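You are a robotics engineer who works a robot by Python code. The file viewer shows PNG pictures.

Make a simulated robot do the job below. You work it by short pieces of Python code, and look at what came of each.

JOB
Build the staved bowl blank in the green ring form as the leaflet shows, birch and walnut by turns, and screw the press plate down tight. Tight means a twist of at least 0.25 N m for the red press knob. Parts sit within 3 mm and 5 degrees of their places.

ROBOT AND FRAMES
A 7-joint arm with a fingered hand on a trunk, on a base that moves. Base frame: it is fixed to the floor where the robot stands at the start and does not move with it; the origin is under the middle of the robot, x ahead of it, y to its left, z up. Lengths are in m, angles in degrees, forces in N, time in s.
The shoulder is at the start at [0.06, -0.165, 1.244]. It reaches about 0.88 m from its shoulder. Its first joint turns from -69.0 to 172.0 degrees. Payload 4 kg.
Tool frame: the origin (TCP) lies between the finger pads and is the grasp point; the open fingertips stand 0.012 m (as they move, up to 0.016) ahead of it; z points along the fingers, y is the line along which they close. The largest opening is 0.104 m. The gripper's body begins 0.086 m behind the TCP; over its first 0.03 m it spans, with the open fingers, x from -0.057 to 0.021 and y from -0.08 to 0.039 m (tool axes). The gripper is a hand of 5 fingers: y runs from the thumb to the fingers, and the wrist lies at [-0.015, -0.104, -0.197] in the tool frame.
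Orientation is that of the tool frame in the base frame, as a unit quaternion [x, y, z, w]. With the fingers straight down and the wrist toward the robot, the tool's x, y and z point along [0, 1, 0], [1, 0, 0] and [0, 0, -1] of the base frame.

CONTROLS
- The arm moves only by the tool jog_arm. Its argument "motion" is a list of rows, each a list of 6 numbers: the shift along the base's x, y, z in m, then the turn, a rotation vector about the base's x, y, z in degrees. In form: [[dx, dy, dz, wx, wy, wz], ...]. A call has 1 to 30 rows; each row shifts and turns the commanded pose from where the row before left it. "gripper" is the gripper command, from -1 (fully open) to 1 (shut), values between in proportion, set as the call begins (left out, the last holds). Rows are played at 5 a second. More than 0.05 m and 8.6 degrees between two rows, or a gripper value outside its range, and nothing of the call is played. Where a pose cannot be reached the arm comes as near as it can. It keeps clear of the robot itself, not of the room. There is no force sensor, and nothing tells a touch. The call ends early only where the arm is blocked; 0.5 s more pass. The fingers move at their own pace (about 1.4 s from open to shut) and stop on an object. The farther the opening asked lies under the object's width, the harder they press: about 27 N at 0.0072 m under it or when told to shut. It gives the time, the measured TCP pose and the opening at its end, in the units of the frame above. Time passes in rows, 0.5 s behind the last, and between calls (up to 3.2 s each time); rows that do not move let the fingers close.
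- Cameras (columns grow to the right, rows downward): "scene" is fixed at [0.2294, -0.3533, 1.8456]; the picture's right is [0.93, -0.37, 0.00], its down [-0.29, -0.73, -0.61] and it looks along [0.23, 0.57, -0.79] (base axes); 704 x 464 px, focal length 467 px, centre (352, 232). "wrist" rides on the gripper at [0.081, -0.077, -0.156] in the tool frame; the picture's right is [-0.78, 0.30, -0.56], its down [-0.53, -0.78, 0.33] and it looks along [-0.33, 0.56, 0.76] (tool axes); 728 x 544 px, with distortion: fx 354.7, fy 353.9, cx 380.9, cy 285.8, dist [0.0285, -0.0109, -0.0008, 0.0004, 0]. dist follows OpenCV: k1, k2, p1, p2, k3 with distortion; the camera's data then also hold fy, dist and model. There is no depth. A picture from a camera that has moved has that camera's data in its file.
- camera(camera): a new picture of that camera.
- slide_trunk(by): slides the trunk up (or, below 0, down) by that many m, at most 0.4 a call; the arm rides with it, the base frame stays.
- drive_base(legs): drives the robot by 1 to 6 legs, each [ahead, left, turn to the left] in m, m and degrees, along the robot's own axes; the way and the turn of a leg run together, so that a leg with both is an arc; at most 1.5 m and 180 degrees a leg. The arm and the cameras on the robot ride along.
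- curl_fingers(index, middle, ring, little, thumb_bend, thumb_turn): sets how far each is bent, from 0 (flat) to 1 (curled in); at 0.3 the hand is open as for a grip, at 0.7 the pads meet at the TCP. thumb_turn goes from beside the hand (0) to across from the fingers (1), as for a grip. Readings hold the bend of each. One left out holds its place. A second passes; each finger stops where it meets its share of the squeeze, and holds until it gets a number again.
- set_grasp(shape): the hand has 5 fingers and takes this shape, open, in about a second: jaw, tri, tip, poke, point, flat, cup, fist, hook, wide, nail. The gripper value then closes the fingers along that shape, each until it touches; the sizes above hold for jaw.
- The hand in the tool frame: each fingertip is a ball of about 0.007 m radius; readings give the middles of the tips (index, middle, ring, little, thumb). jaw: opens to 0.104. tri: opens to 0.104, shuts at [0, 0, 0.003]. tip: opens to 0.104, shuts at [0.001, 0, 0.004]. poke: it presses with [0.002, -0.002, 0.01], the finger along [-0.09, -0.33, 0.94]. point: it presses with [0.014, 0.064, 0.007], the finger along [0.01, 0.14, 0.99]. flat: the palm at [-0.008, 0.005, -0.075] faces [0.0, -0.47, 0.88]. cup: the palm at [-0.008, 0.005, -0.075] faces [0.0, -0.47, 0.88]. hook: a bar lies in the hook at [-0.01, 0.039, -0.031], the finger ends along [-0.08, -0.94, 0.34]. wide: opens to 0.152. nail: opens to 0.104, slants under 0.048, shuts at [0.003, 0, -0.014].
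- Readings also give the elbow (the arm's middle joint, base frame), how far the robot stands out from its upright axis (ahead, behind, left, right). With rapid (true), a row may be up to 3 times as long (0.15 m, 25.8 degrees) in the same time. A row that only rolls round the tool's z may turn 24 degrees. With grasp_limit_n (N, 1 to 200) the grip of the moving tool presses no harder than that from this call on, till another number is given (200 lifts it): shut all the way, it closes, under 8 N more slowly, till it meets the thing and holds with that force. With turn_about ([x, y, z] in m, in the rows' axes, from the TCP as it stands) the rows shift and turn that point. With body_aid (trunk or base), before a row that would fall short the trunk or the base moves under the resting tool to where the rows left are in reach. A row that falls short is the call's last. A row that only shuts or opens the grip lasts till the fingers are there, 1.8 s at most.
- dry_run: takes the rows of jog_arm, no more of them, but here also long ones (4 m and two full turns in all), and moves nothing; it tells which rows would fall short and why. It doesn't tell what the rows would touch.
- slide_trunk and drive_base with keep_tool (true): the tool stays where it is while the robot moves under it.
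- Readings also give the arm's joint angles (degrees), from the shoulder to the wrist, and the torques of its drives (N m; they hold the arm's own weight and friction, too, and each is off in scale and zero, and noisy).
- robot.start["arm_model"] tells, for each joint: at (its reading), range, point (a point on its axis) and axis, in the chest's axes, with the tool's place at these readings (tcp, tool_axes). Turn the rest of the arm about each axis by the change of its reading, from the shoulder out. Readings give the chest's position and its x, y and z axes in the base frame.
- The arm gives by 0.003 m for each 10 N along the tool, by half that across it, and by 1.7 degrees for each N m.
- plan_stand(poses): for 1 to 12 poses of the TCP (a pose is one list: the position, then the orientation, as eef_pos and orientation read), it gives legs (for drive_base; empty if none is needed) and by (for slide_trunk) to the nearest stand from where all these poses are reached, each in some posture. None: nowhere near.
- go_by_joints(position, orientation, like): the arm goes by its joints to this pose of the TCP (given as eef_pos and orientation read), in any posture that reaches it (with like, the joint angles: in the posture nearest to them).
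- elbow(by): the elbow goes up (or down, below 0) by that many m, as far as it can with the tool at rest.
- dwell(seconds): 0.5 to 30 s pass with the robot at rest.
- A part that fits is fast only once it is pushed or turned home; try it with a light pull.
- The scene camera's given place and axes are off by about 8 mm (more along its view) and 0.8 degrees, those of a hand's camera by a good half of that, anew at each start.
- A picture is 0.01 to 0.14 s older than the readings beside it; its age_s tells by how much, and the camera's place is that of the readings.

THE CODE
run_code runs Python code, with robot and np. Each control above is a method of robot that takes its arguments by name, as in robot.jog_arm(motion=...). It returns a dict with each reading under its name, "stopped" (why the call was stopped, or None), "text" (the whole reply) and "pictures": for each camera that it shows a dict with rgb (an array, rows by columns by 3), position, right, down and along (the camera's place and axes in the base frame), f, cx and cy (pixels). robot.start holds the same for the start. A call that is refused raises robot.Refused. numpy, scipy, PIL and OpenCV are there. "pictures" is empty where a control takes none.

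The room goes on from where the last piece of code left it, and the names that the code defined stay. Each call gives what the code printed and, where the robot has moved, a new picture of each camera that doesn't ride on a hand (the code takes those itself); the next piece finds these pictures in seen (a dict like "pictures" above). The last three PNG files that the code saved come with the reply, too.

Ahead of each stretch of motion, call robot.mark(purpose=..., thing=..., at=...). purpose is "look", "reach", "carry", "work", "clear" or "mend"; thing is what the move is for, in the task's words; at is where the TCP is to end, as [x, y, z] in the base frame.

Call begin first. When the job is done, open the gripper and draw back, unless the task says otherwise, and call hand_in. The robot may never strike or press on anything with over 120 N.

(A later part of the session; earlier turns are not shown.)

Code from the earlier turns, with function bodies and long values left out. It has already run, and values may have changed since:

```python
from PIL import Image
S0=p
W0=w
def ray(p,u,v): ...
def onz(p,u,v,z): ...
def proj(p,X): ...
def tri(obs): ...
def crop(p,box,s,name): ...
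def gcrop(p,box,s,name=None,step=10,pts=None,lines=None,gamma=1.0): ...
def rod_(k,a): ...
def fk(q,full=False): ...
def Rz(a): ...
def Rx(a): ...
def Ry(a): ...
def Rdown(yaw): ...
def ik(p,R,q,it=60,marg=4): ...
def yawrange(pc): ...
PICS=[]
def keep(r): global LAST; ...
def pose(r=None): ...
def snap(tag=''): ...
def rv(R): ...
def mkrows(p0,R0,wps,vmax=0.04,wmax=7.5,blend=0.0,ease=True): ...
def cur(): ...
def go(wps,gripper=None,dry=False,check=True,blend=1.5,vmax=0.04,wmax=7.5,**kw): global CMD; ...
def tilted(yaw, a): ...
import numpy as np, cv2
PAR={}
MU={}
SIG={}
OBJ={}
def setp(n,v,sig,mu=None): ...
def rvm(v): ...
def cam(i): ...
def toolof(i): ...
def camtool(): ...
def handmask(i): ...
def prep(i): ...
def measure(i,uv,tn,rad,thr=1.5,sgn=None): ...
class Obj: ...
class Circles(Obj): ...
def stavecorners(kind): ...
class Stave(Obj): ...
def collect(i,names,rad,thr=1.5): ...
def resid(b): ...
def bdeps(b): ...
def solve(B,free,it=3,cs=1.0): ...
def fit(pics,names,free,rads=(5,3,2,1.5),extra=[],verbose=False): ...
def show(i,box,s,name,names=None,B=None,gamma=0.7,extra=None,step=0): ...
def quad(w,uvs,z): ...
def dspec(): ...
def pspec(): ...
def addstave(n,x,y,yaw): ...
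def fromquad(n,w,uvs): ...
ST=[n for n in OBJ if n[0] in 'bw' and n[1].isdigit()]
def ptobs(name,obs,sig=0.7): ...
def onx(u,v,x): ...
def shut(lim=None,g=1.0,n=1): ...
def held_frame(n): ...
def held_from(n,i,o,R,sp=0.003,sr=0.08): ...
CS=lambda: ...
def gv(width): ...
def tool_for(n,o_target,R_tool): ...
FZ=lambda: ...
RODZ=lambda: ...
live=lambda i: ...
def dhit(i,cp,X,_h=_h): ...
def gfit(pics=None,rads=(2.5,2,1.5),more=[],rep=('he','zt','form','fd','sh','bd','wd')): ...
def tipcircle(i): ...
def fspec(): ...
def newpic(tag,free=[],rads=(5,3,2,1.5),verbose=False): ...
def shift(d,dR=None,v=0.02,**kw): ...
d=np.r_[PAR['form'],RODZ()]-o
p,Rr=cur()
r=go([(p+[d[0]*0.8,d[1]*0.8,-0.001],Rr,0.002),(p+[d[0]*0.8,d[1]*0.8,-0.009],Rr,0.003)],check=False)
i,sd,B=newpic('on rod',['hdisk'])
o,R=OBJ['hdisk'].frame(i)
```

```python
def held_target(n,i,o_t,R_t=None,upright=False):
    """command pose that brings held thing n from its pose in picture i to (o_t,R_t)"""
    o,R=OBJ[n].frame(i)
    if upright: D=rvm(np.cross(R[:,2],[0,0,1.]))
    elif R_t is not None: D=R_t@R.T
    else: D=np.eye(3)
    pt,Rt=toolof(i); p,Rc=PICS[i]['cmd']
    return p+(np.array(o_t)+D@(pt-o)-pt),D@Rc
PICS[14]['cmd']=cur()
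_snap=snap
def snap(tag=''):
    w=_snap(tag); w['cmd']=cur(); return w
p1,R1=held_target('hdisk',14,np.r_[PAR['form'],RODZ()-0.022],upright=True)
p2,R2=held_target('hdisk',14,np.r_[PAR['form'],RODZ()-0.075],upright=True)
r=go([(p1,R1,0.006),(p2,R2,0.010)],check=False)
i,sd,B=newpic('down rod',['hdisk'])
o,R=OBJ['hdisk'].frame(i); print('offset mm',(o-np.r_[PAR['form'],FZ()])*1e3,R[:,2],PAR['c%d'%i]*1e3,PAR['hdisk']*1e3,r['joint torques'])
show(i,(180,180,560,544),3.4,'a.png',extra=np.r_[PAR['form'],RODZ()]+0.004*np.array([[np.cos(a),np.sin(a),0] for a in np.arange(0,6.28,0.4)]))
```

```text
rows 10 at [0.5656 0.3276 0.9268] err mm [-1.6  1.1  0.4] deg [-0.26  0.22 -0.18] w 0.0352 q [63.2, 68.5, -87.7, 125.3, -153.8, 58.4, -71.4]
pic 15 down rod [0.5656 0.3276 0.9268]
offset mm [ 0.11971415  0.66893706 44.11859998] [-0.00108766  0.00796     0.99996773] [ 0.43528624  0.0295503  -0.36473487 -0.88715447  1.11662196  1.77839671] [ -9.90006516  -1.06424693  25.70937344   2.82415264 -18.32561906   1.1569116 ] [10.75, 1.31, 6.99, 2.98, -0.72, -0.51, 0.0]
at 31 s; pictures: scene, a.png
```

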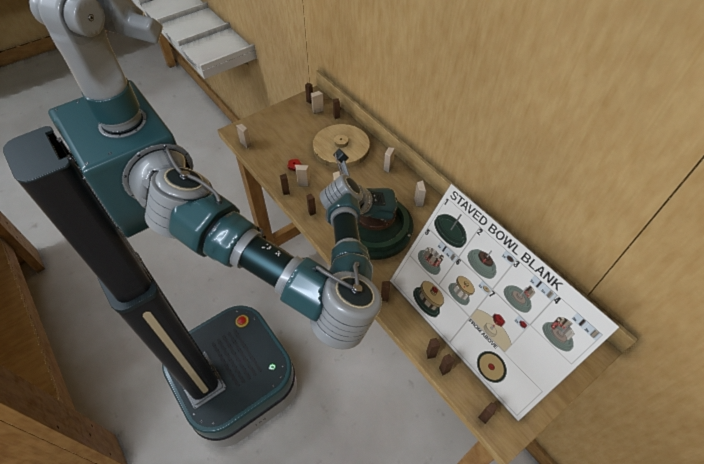

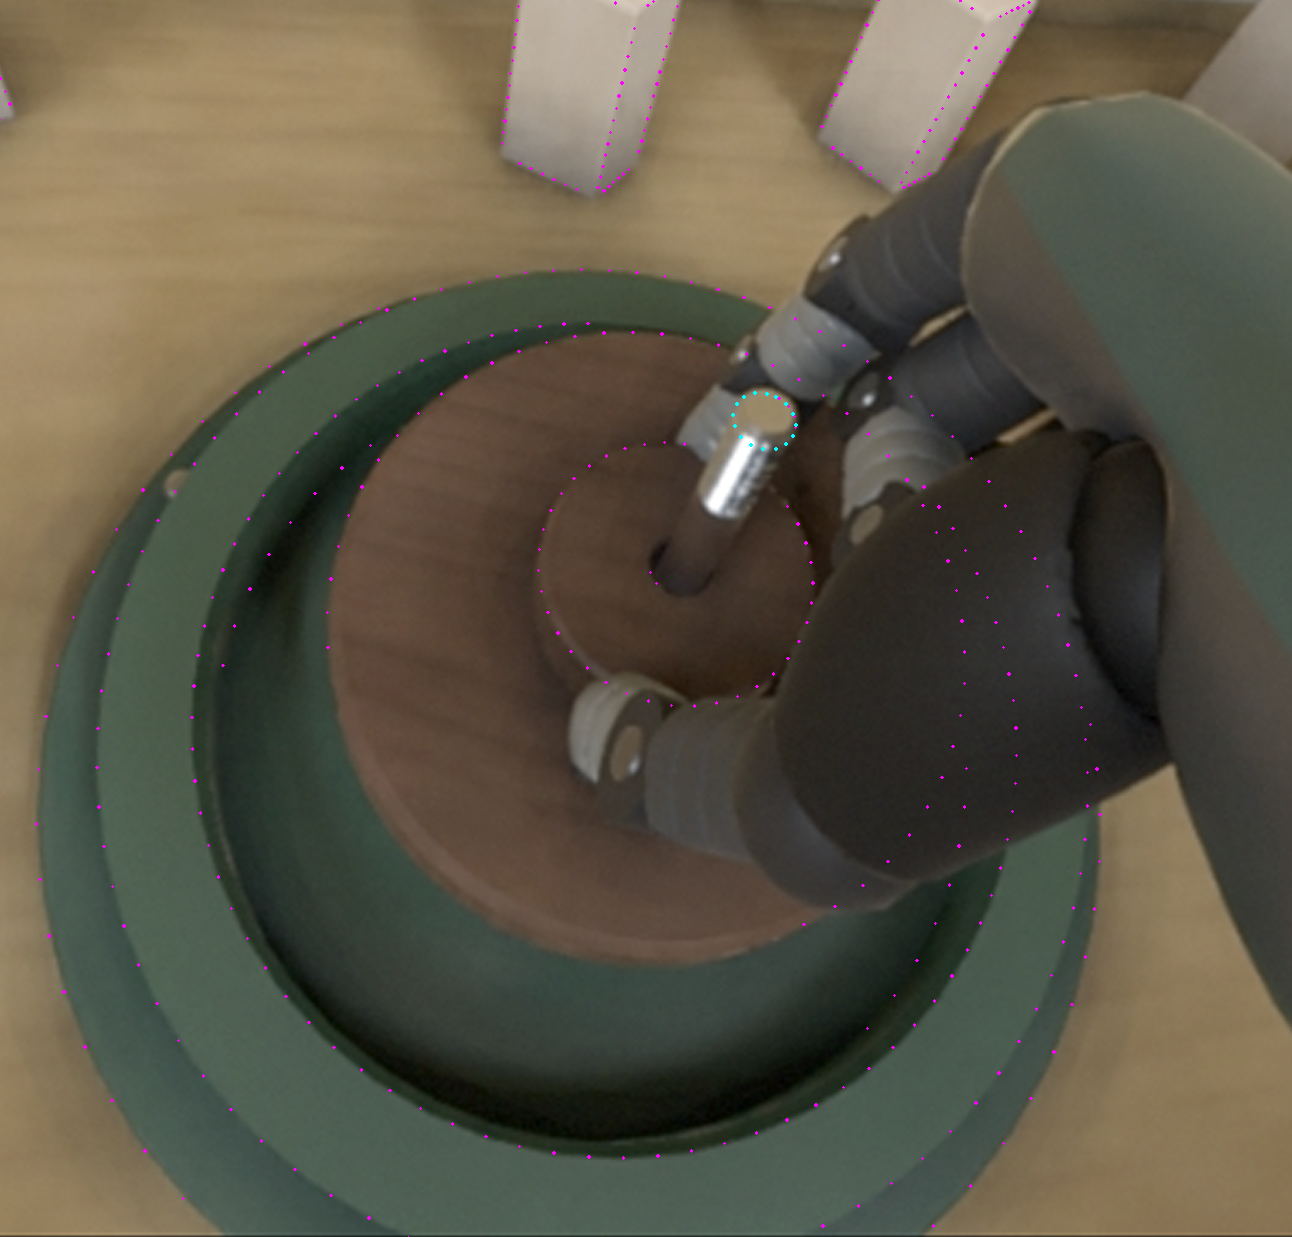

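```python
zt=PAR['zt'][0]
p1,R1=held_target('hdisk',15,np.r_[PAR['form'],zt+0.024]+[0,0.0002,0],upright=False)
p2,R2=held_target('hdisk',15,np.r_[PAR['form'],zt+0.0148]+[0,0.0002,0],upright=False)
r=go([(p1,R1,0.010),(p2,R2,0.004)],check=False)
i,sd,B=newpic('disk down',['hdisk'])
o,R=OBJ['hdisk'].frame(i); print('offset mm',(o-np.r_[PAR['form'],zt])*1e3,R[:,2],PAR['c%d'%i]*1e3,PAR['hdisk']*1e3,r['joint torques'])
show(i,(180,130,560,544),3.2,'a.png',extra=np.r_[PAR['form'],RODZ()]+0.004*np.array([[np.cos(a),np.sin(a),0] for a in np.arange(0,6.28,0.4)]))
```

```text
rows 8 at [0.5655 0.3272 0.8855] err mm [-1.6  1.1  2.4] deg [ 0.15 -0.06 -0.24] w 0.0365 q [58.0, 66.6, -88.8, 121.2, -160.8, 54.5, -67.9]
pic 16 disk down [0.5655 0.3272 0.8855]
offset mm [-1.10536063  0.16324611 18.66175156] [0.00856078 0.01660267 0.99982552] [ 0.21189794 -0.22147098 -0.21453893 -2.81552478 -1.04407412 -0.02330052] [ -9.41167274  -2.06397509  24.45604546  13.73905027 -32.06779931   5.71066698] [7.95, 3.5, 4.94, 1.35, -0.35, 0.32, -0.26]
at 33 s; pictures: scene, a.png
```

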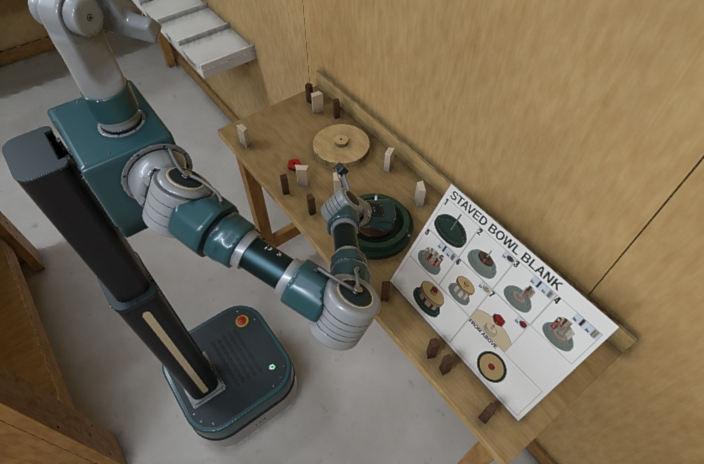

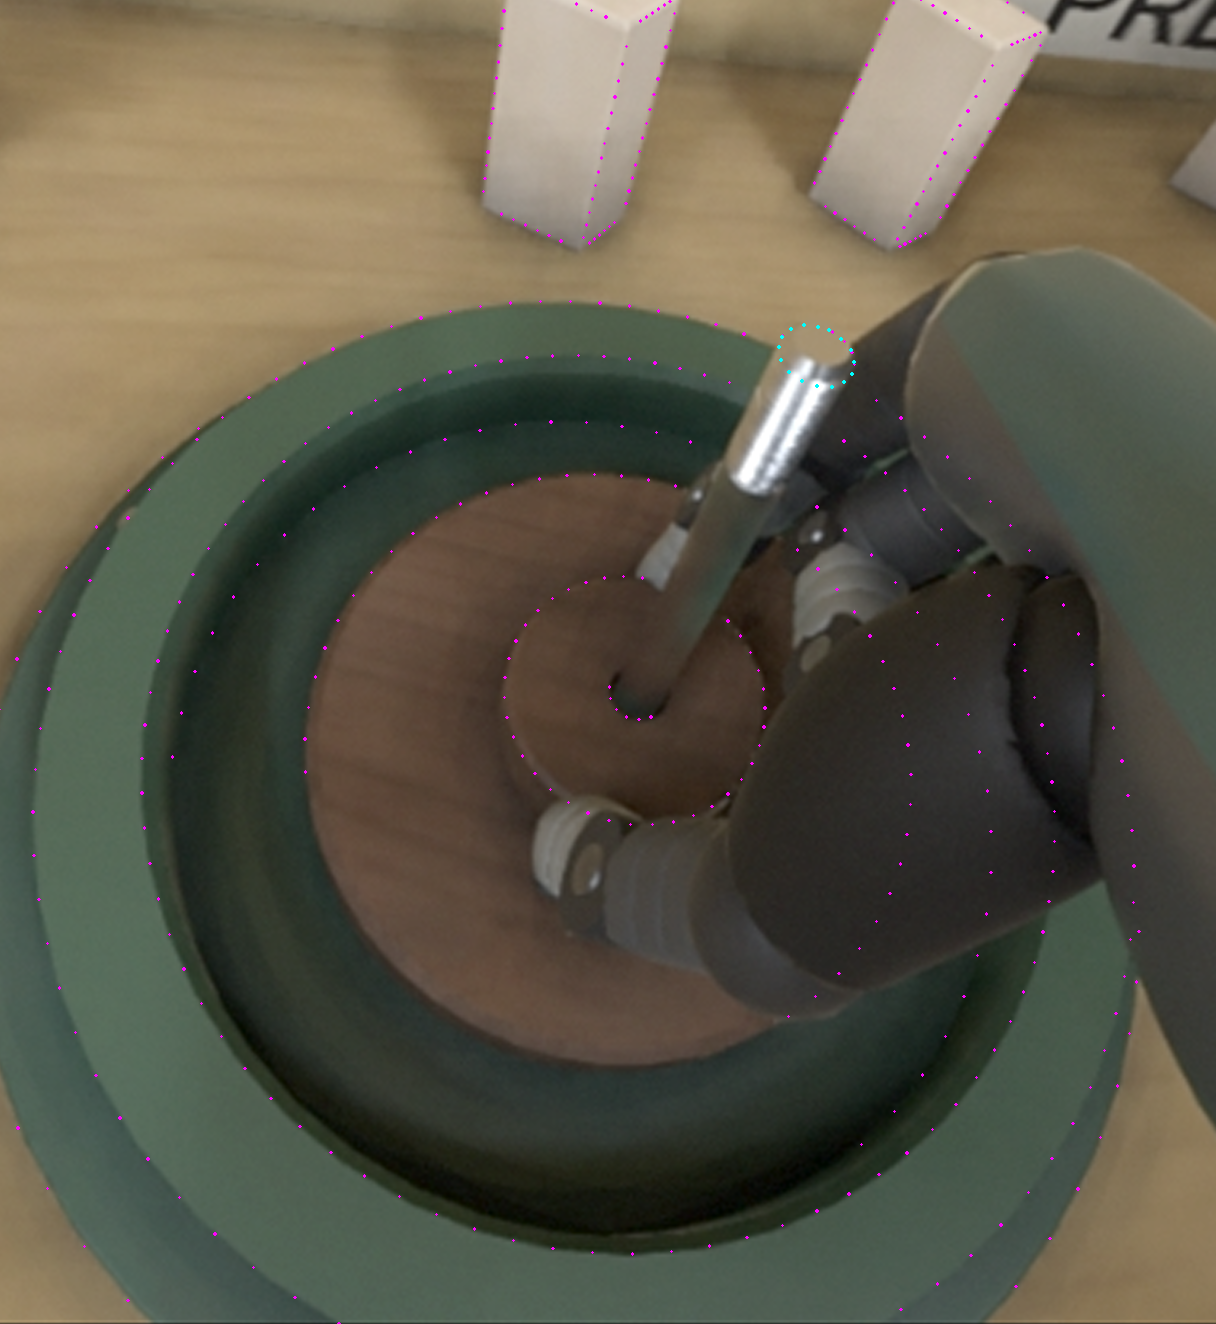

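```python
robot.mark(purpose='clear',thing='walnut bottom disk',at=[0.566,0.327,0.89])
p,R=cur()
r=keep(robot.jog_arm(motion=[[0,0,0.002,0,0,0],[0]*6,[0,0,0.002,0,0,0]],gripper=gv(0.058),grasp_limit_n=200)); CMD=(p+[0,0,0.004],R); print(r['gripper_width'],r['fingertips'])
OBJ['hdisk'].active=lambda i:9<i<=15
setp('disk3',[*PAR['form'],0.016],[0.002,0.002,0.003])
OBJ['disk3']=Circles(lambda i:(PAR['disk3']+[0,0,PAR['zt'][0]],np.eye(3)),dspec,['disk3','dd','zt']); OBJ['disk3'].active=lambda i:i>=17
i,sd,B=newpic('disk let go',['disk3'],verbose=True)
print(PAR['disk3'][:2]-PAR['form'],PAR['disk3'][2])
# leaflet: rectified close views of steps 3, 6 and the finished blank
Lc=np.float32([[0,0],[1500,0],[1500,1100],[0,1100]])
crop(W0,(240,15,340,115),12,'a.png'); crop(W0,(10,30,200,190),7,'b.png')
```

```text
0.0577 [[-0.0004, 0.0362, 0.0046], [-0.0087, -0.0041, -0.0472], [-0.0252, -0.0085, -0.0563], [-0.0373, -0.0082, -0.0617], [-0.0007, -0.0372, 0.003]]
pic 17 disk let go [0.5661 0.3262 0.8864]
17 form 156 / 166 med 0.22 | 17 b6 78 / 78 med 0.17 | 17 b7 76 / 78 med 0.25 | 17 b4 28 / 28 med 0.33 | 17 b5 58 / 58 med 0.27 | 17 disk3 47 / 52 med 0.18 | 
[-0.0003962  0.0004136] 0.01701618539582107
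at 35 s; pictures: scene, a.png, b.png
```

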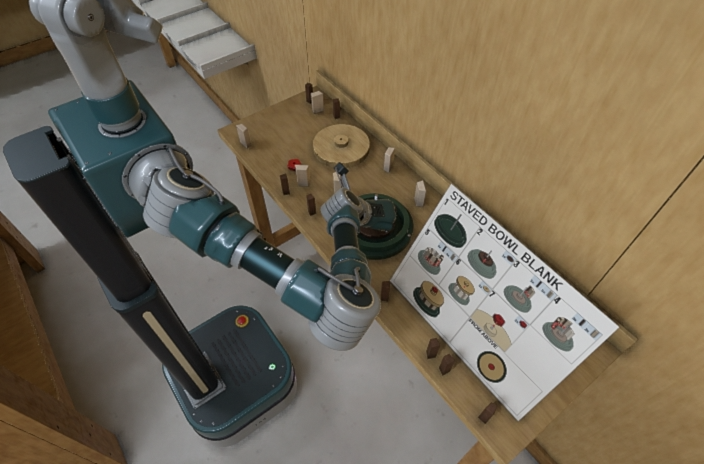

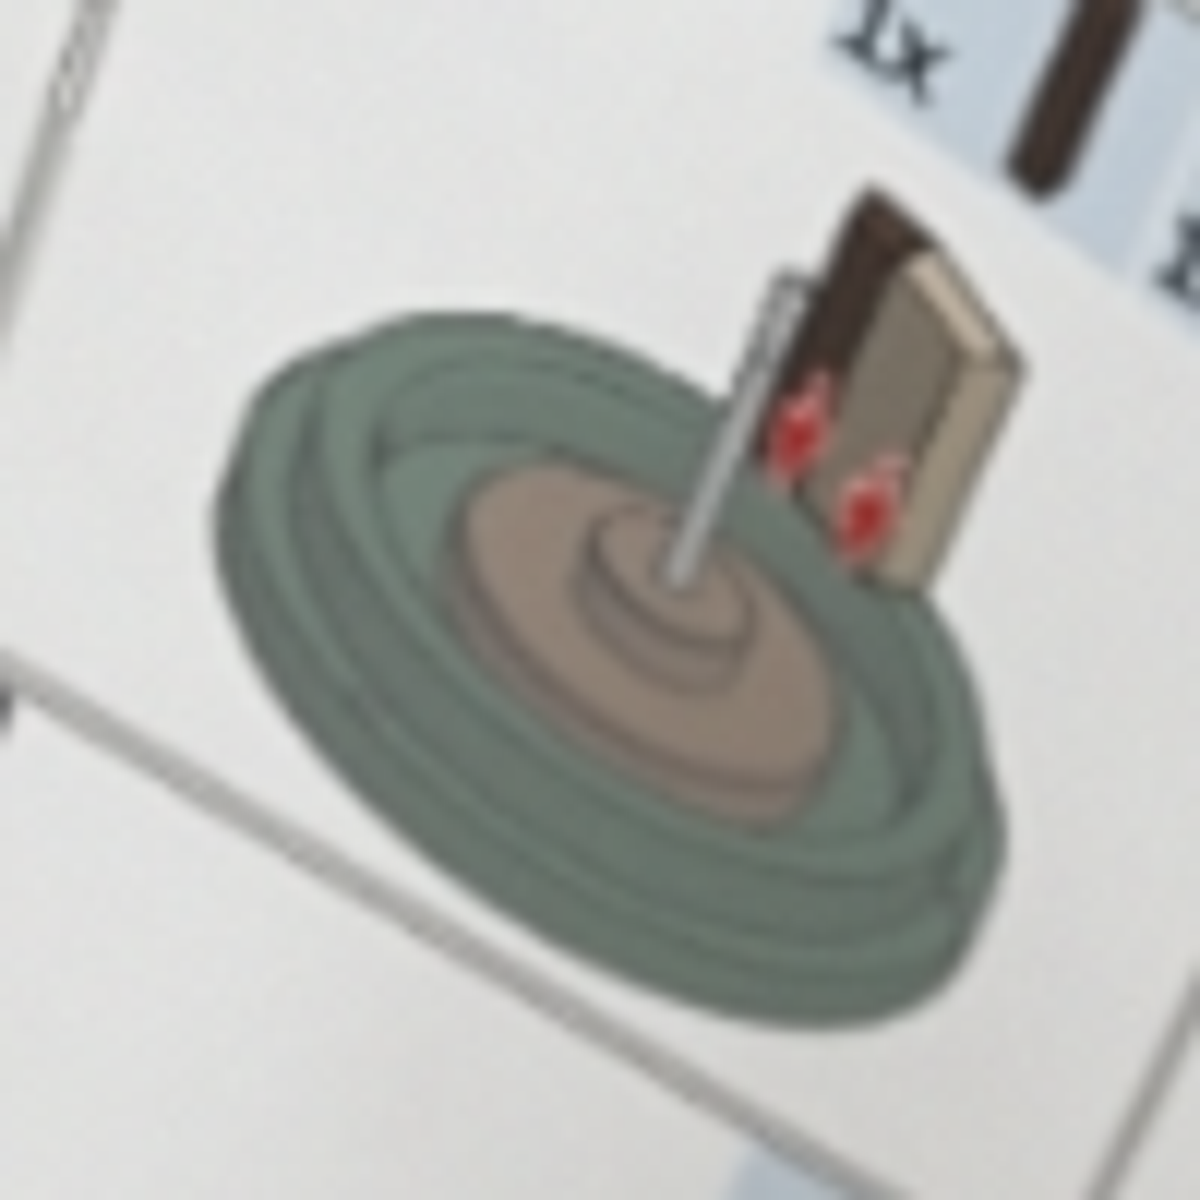

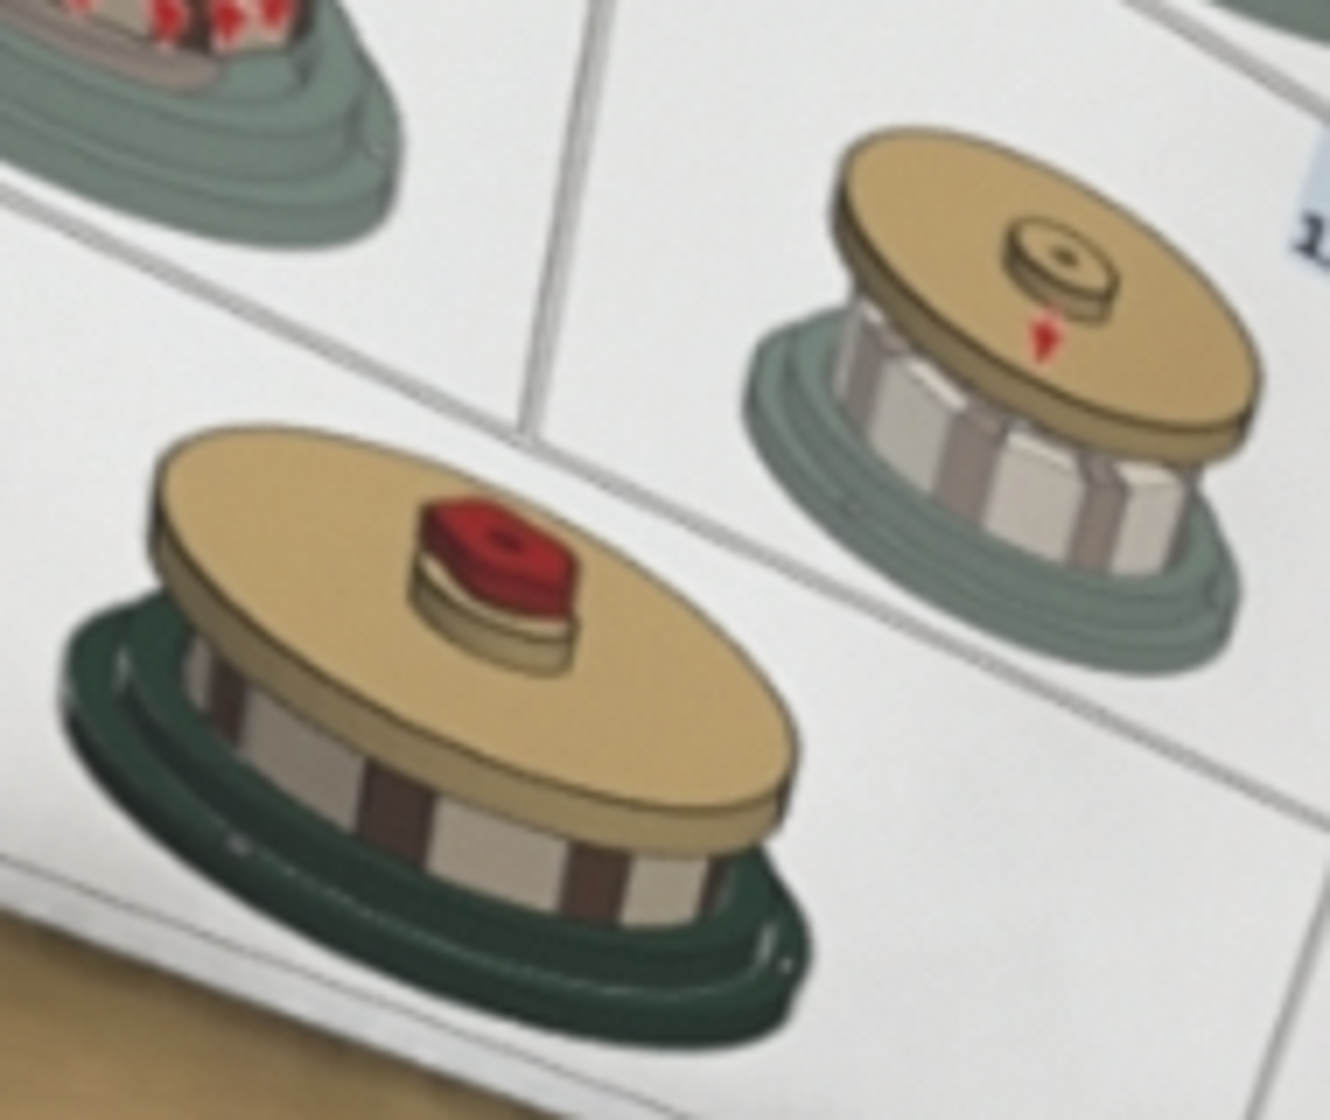

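```python
sd,B=gfit(rep=('he','zt','form','fd','sh','bd','wd','dd','disk3'))
zt=PAR['zt'][0]
BR=PAR['p1']; BL=onz(cam(1),255,317.5,BR[2]); 
tv=(BL-BR)/np.linalg.norm(BL-BR); nv=np.array([tv[1],-tv[0],0]); print('BL',BL,'BR',BR,'n dir',np.degrees(np.arctan2(nv[1],nv[0])),np.linalg.norm(BL-BR))
o,d=ray(cam(1),421,98.5); TL=o+d*((BL-o)@tv)/(d@tv); o,d=ray(cam(0),469,75); TR=o+d*((BR-o)@tv)/(d@tv); print('TL',TL,'TR',TR, 'p4',PAR['p4'])
for nm,X in dict(BL=BL,BR=BR,TL=TL,TR=TR,p4=PAR['p4'],p5=PAR['p5'],form=np.r_[PAR['form'],0],screw=PAR['p2']).items(): print(nm,round(X@nv,4),round(X@tv,4),round(X[2],4))
up=(TR-BR); up-=tv*(up@tv); Lh=np.linalg.norm(up); up/=Lh; print('slope',np.degrees(np.arcsin(up[2])),Lh)
def rect(c,u0,u1,v0,v1,res):
    U,V=np.meshgrid(np.arange(u0,u1,res),np.arange(v1,v0,-res)); X=BL-U[...,None]*tv+V[...,None]*up
    uv=proj(c,X.reshape(-1,3)).reshape(*U.shape,2).astype(np.float32)
    return cv2.remap(c['rgb'],uv[...,0],uv[...,1],cv2.INTER_CUBIC)
a=rect(cam(0),0.05,0.17,0.0,0.11,0.0001)
gcrop(dict(rgb=a),(0,0,1200,1100),1,'a.png',step=100,gamma=0.7)
print('rail foot',[round(onz(cam(12),u/2.3,v/2.3,zt)@nv,4) for u,v in [(150,484),(600,503),(900,520)]],[round(onz(cam(4),367.5,194.5,zt)@v_,4) for v_ in (nv,tv)])
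print('wall',onz(cam(4),311.3,245.5,zt)@nv, tri([(cam(3),180,16),(cam(4),383,150.5)]))
for n in ST: print(n,round(np.r_[PAR[n][:2],0]@nv,3),round(np.r_[PAR[n][:2],0]@tv,3),round(np.degrees(PAR[n][2])%360,1))
gcrop(cam(4),(340,130,420,210),10,'b.png');gcrop(cam(3),(160,0,240,80),10,'c.png')
```

```text
he [ 0.58  2.26 -0.42 -1.16 -1.37 -2.89] [0.4  0.44 1.38 0.75 0.76 0.96]
zt [841.96] [1.47]
form [565.47 327.97] [0.93 0.55]
fd [ 77.4   91.88  36.37 105.03  16.08  77.39  12.84 133.05] [0.12 0.14 0.19 0.17 0.27 0.21 0.43 0.36]
sh [67.14] [0.12]
bd [28.97 38.14 18.25] [0.07 0.1  0.04]
wd [14.46 19.31 18.68] [0.12 0.08 0.05]
dd [53.18 11.66 21.81 26.66  4.64] [0.14 0.41 0.06 0.36 0.03]
disk3 [565.01 328.38  17.21] [0.96 0.56 0.57]
BL [0.53482171 0.15573996 0.84378747] BR [ 0.6415386  -0.25108064  0.84378747] n dir 14.698616338558345 0.4205847111779726
TL [0.68663391 0.19556323 1.10162036] TR [ 0.78582042 -0.21323274  1.10505583] p4 [ 0.63490786 -0.13864894  0.88461414]
BL 0.5568 0.0149 0.8438
BR 0.5568 -0.4056 0.8438
TL 0.7138 0.0149 1.1016
TR 0.706 -0.4056 1.1051
p4 0.5789 -0.2952 0.8846
p5 0.7501 0.0151 0.84
form 0.6302 0.1738 0.0
screw 0.5311 0.1731 0.8613
slope 60.277086257286896 0.3008502340809687
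rail foot [np.float64(0.8545), np.float64(0.8571), np.float64(0.8554)] [np.float64(0.8512), np.float64(0.7918)]
wall 0.7478506988276605 (array([0.63106104, 0.98659086, 0.89812497]), [0.0005101212582044548, 0.0005101212582042664])
b3 0.563 0.424 65.7
w3 0.503 0.426 356.1
w4 0.522 0.319 275.9
b1 0.781 0.675 276.6
w1 0.787 0.732 302.9
w2 0.814 0.611 175.1
b6 0.788 0.171 344.9
b7 0.795 0.076 329.5
b4 0.623 0.338 344.9
b5 0.804 0.327 314.2
w6 0.509 -0.187 259.0
w7 0.508 -0.233 275.6
w5 0.515 -0.012 337.6
at 35 s; pictures: a.png, b.png, c.png
```

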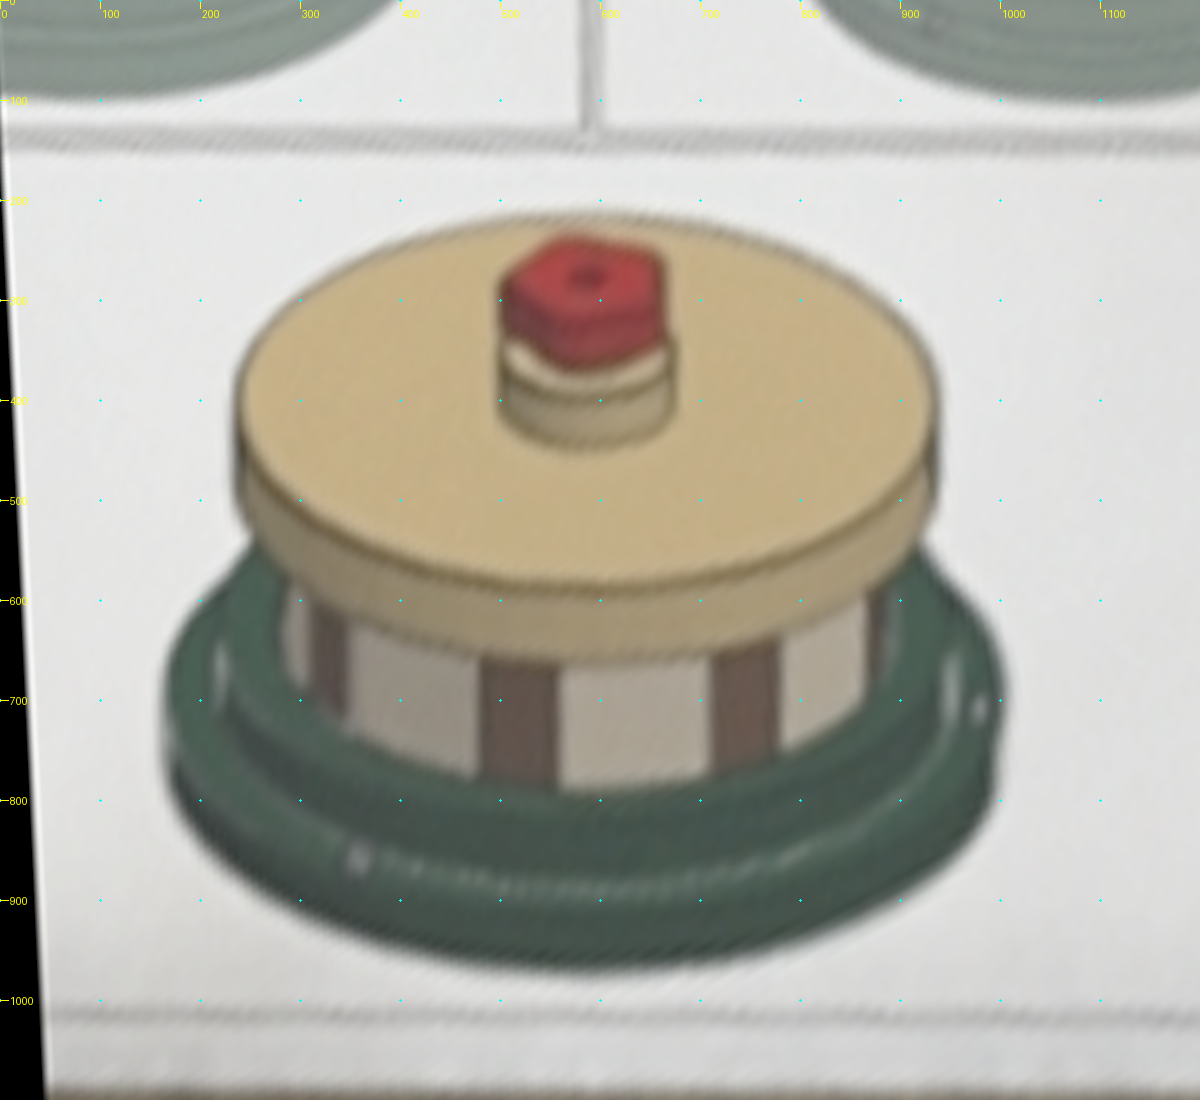

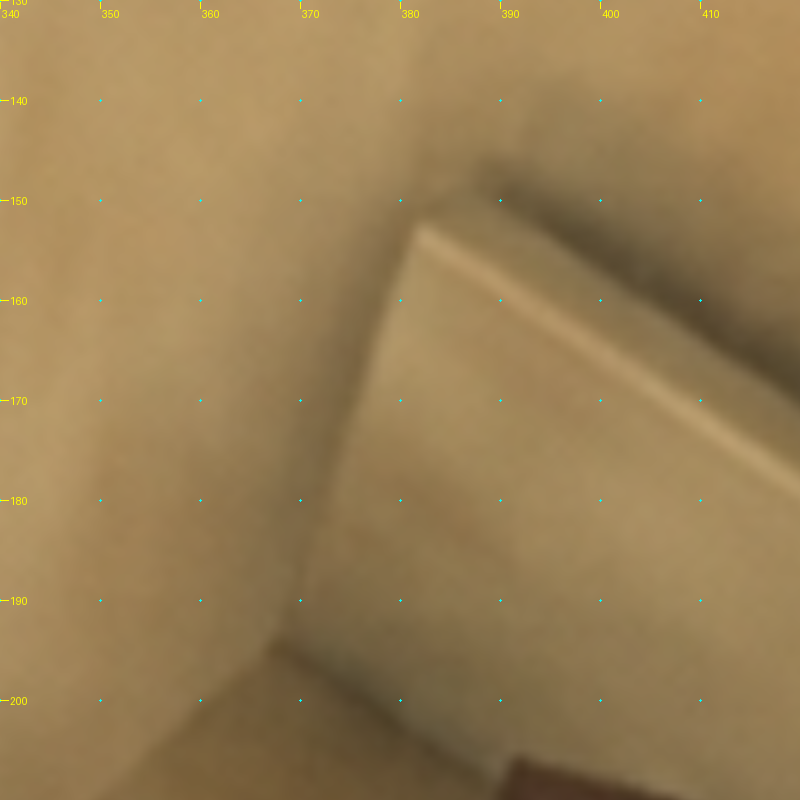

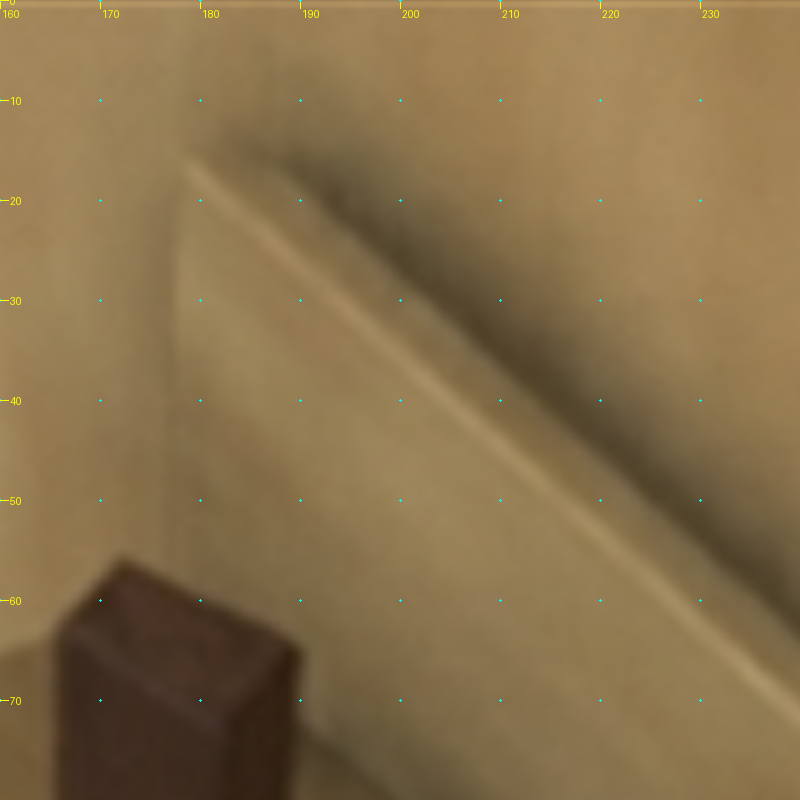

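```python
def plane_of(c,a,b):
    o,d1=ray(c,*a);_,d2=ray(c,*b); n=np.cross(d1,d2); return o,n/np.linalg.norm(n)
def seam(i,rows,guess):
    a=PICS[i]['rgb'].astype(float).sum(2); out=[]
    for v,u in zip(rows,guess):
        seg=a[v,u-6:u+7]; wgt=np.maximum(np.median(seg)-seg-20,0); out.append((u-6+(wgt*np.arange(13)).sum()/wgt.sum(),v))
    return out
A=[];b=[]
for i,rows,gs in [(3,(4,66),(138,141)),(4,(4,238),(351,312))]:
    pts=seam(i,rows,gs)
    for q in pts:
        o,d=ray(cam(i),*q); nn=np.array([-d[1],d[0]]);nn/=np.linalg.norm(nn); A.append(nn);b.append(nn@o[:2])
sx=np.linalg.lstsq(np.array(A),np.array(b),rcond=None)[0]; print('seam',sx,'n',sx@nv[:2],'t',sx@tv[:2])
# inner wall from the chamfer's lower edge
PAR['fd'][5]=MU['fd'][5]=0.0754; PAR['fd'][6]=MU['fd'][6]=0.0168; SIG['fd'][6]=1e-5
setp('fc',[0.0330],0.003); OBJ['form'].deps.append('fc')
def fspec():
    f=PAR['fd']; return [(f[0],f[2],'all',90),(f[1],f[2],'all',90),(f[3],f[4],'notnear',70),(f[3],0,'near',70),(f[5],PAR['fc'][0],'all',60),(0.004,f[7],'notnear',16)]
OBJ['form'].spec=fspec
fromquad('b8',cam(2),[(445,297),(452,293.5),(461,310),(455,317)])
fromquad('w8',cam(0),[(313,279),(324,280),(326.5,294.5),(315,292)])
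ST+=['b8','w8']
gcrop(cam(11),(485,170,555,225),12,'a.png',gamma=0.6); gcrop(cam(0),(280,265,340,320),12,'b.png',gamma=0.5); 
sd,B=fit([1,2,3,11,12,13,14,15,16,17],['form'],['fd','fc'],rads=(1.5,1.2,1.2)); print(PAR['fd'],PAR['fc'],sd)
show(17,(180,200,420,544),4,'c.png',gamma=0.45)
```

```text
seam [0.62521568 1.06312973] n 0.8745075781044312 t 0.8696987753561936
b8 [0.7987 0.1521] 160 1.86
w8 [ 0.58   -0.2171] 210 2.1
[0.07739812 0.09187736 0.03636977 0.10502242 0.01610017 0.07539918 0.0168     0.13307439] [0.03320164] {'fd': array([0.00001881, 0.00002339, 0.00005767, 0.00005325, 0.00017992, 0.00003356, 0.00001   , 0.00024399]), 'fc': array([0.00010738])}
at 35 s; pictures: a.png, b.png, c.png
```

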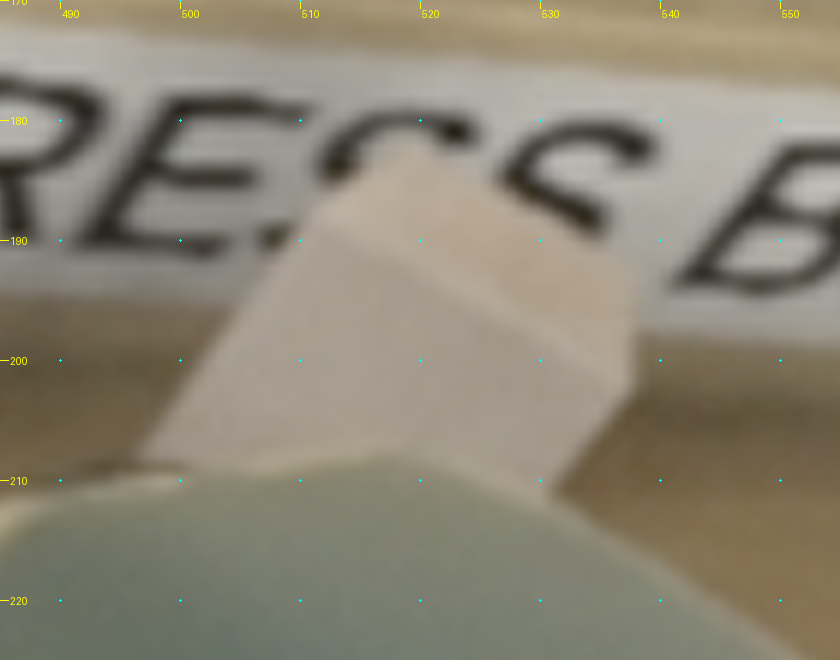

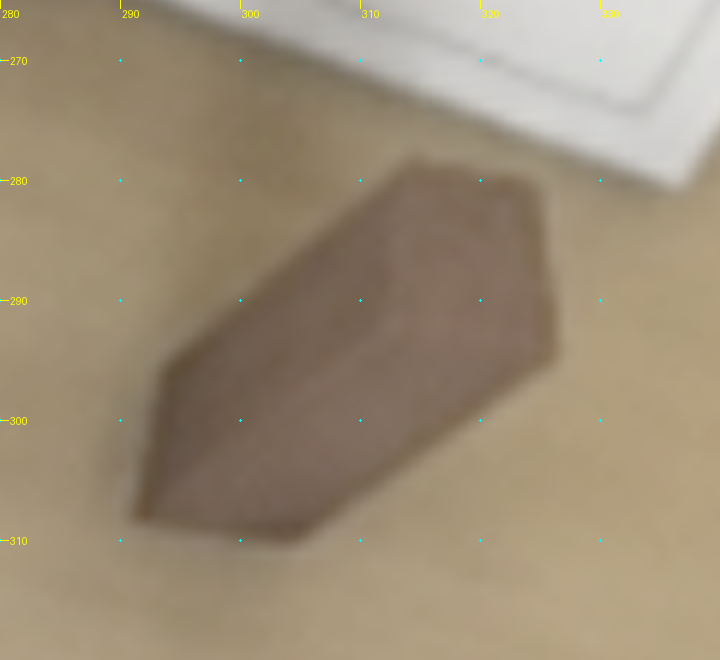

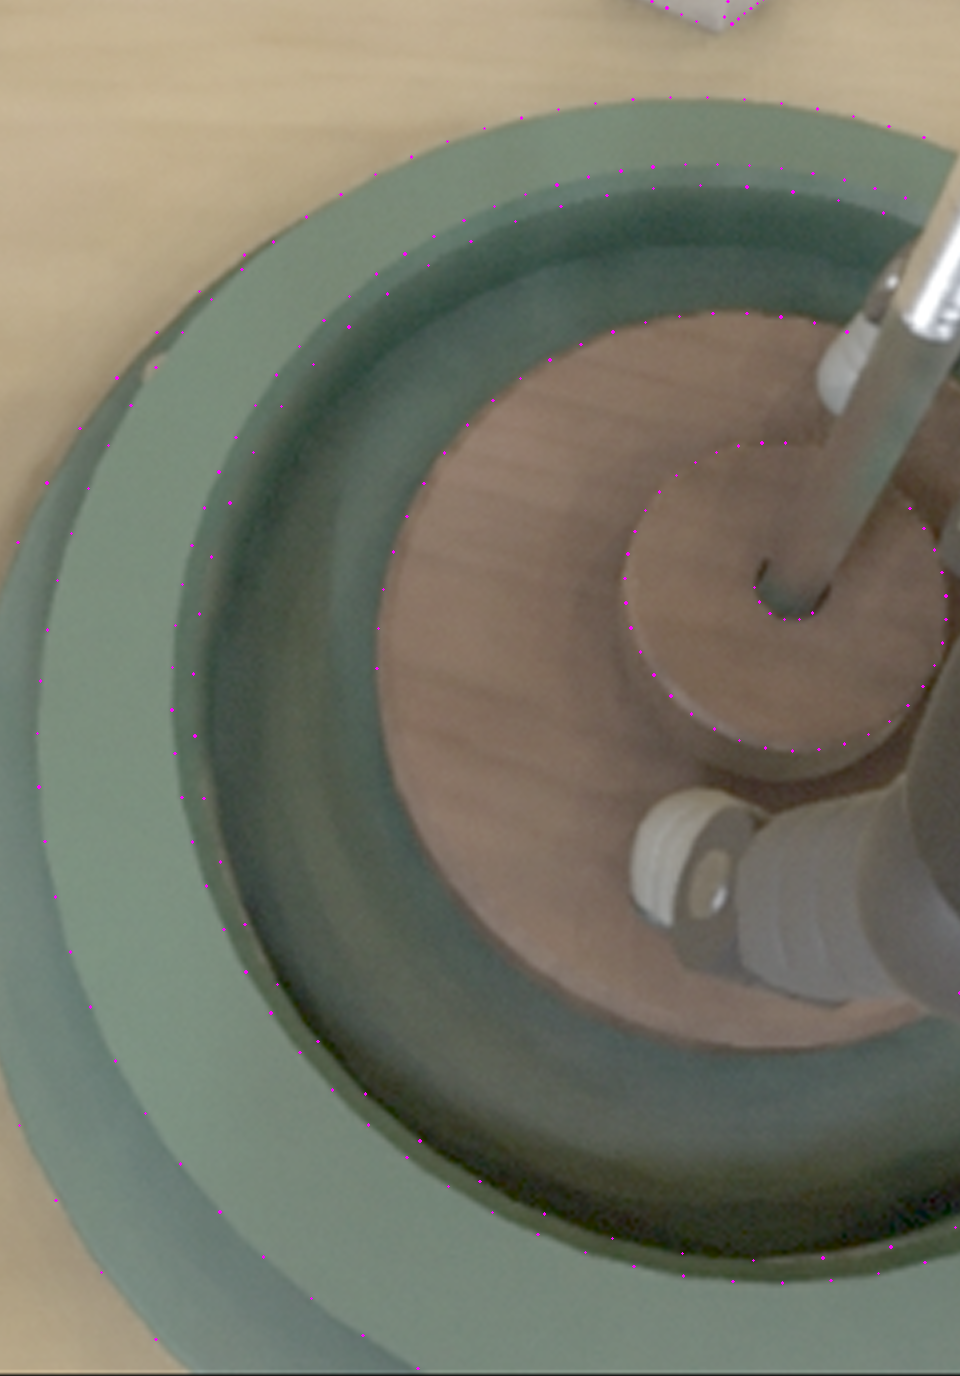

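```python
for r0,z0 in [(0.0743,0.034),(0.074,0.0325),(0.0745,0.035)]:
    PAR['fd'][5]=MU['fd'][5]=r0; PAR['fc'][0]=MU['fc'][0]=z0
    sd,B=fit([2,11,12,13,14,15,16,17],['form'],['fd','fc'],rads=(1.5,1.2,1.2)); print(PAR['fd'].round(5),PAR['fc'])
fromquad('b8',cam(11),[(510,188.5),(519.5,181.5),(538,192.5),(537.7,202.5)])
fromquad('w8',cam(0),[(314,278),(324.7,280),(326.5,294.5),(312.5,291.5)])
sd,B=fit([0,1,2,11,15,16,17],['b8','w8'],['b8','w8'],rads=(4,3,2,1.5),verbose=True)
for n in ('b8','w8'): print(n,round(np.r_[PAR[n][:2],0]@nv,3),round(np.r_[PAR[n][:2],0]@tv,3),round(np.degrees(PAR[n][2])%360,1),sd[n])
ims=[show(11,(485,170,555,225),6,None),show(2,(405,280,475,335),6,None),show(0,(275,265,345,320),6,None,gamma=0.5)]
im=Image.new('RGB',(sum(x.width for x in ims),ims[0].height)); [im.paste(x,(k*x.width,0)) for k,x in enumerate(ims)]; im.save('a.png')
show(17,(200,220,400,490),5,'c.png',gamma=0.45)
# scene camera correction from known points, then the front-left birch
gcrop(S0,(228,115,260,155),22,'b.png',step=5)
```

```text
[0.07741 0.09188 0.03635 0.10498 0.01622 0.07425 0.0168  0.13282] [0.03489062]
[0.07741 0.09188 0.03635 0.10498 0.01622 0.07422 0.0168  0.13302] [0.03492597]
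[0.07741 0.09188 0.03635 0.10498 0.01622 0.07433 0.0168  0.13282] [0.0347428]
b8 [0.7989 0.1525] 158 1.87
w8 [ 0.5803 -0.2167] 204 0.8
0 b8 4 / 29 med 0.65 | 0 w8 71 / 78 med 0.13 | 1 b8 35 / 78 med 0.67 | 1 w8 58 / 58 med 0.26 | 11 b8 33 / 33 med 0.24 | 15 b8 46 / 48 med 0.17 | 16 b8 57 / 58 med 0.18 | 17 b8 56 / 58 med 0.18 | 
b8 0.811 -0.055 154.8 [0.00014432 0.00013522 0.01303044]
w8 0.506 -0.357 205.2 [0.00013674 0.00012346 0.01487638]
at 35 s; pictures: a.png, c.png, b.png
```

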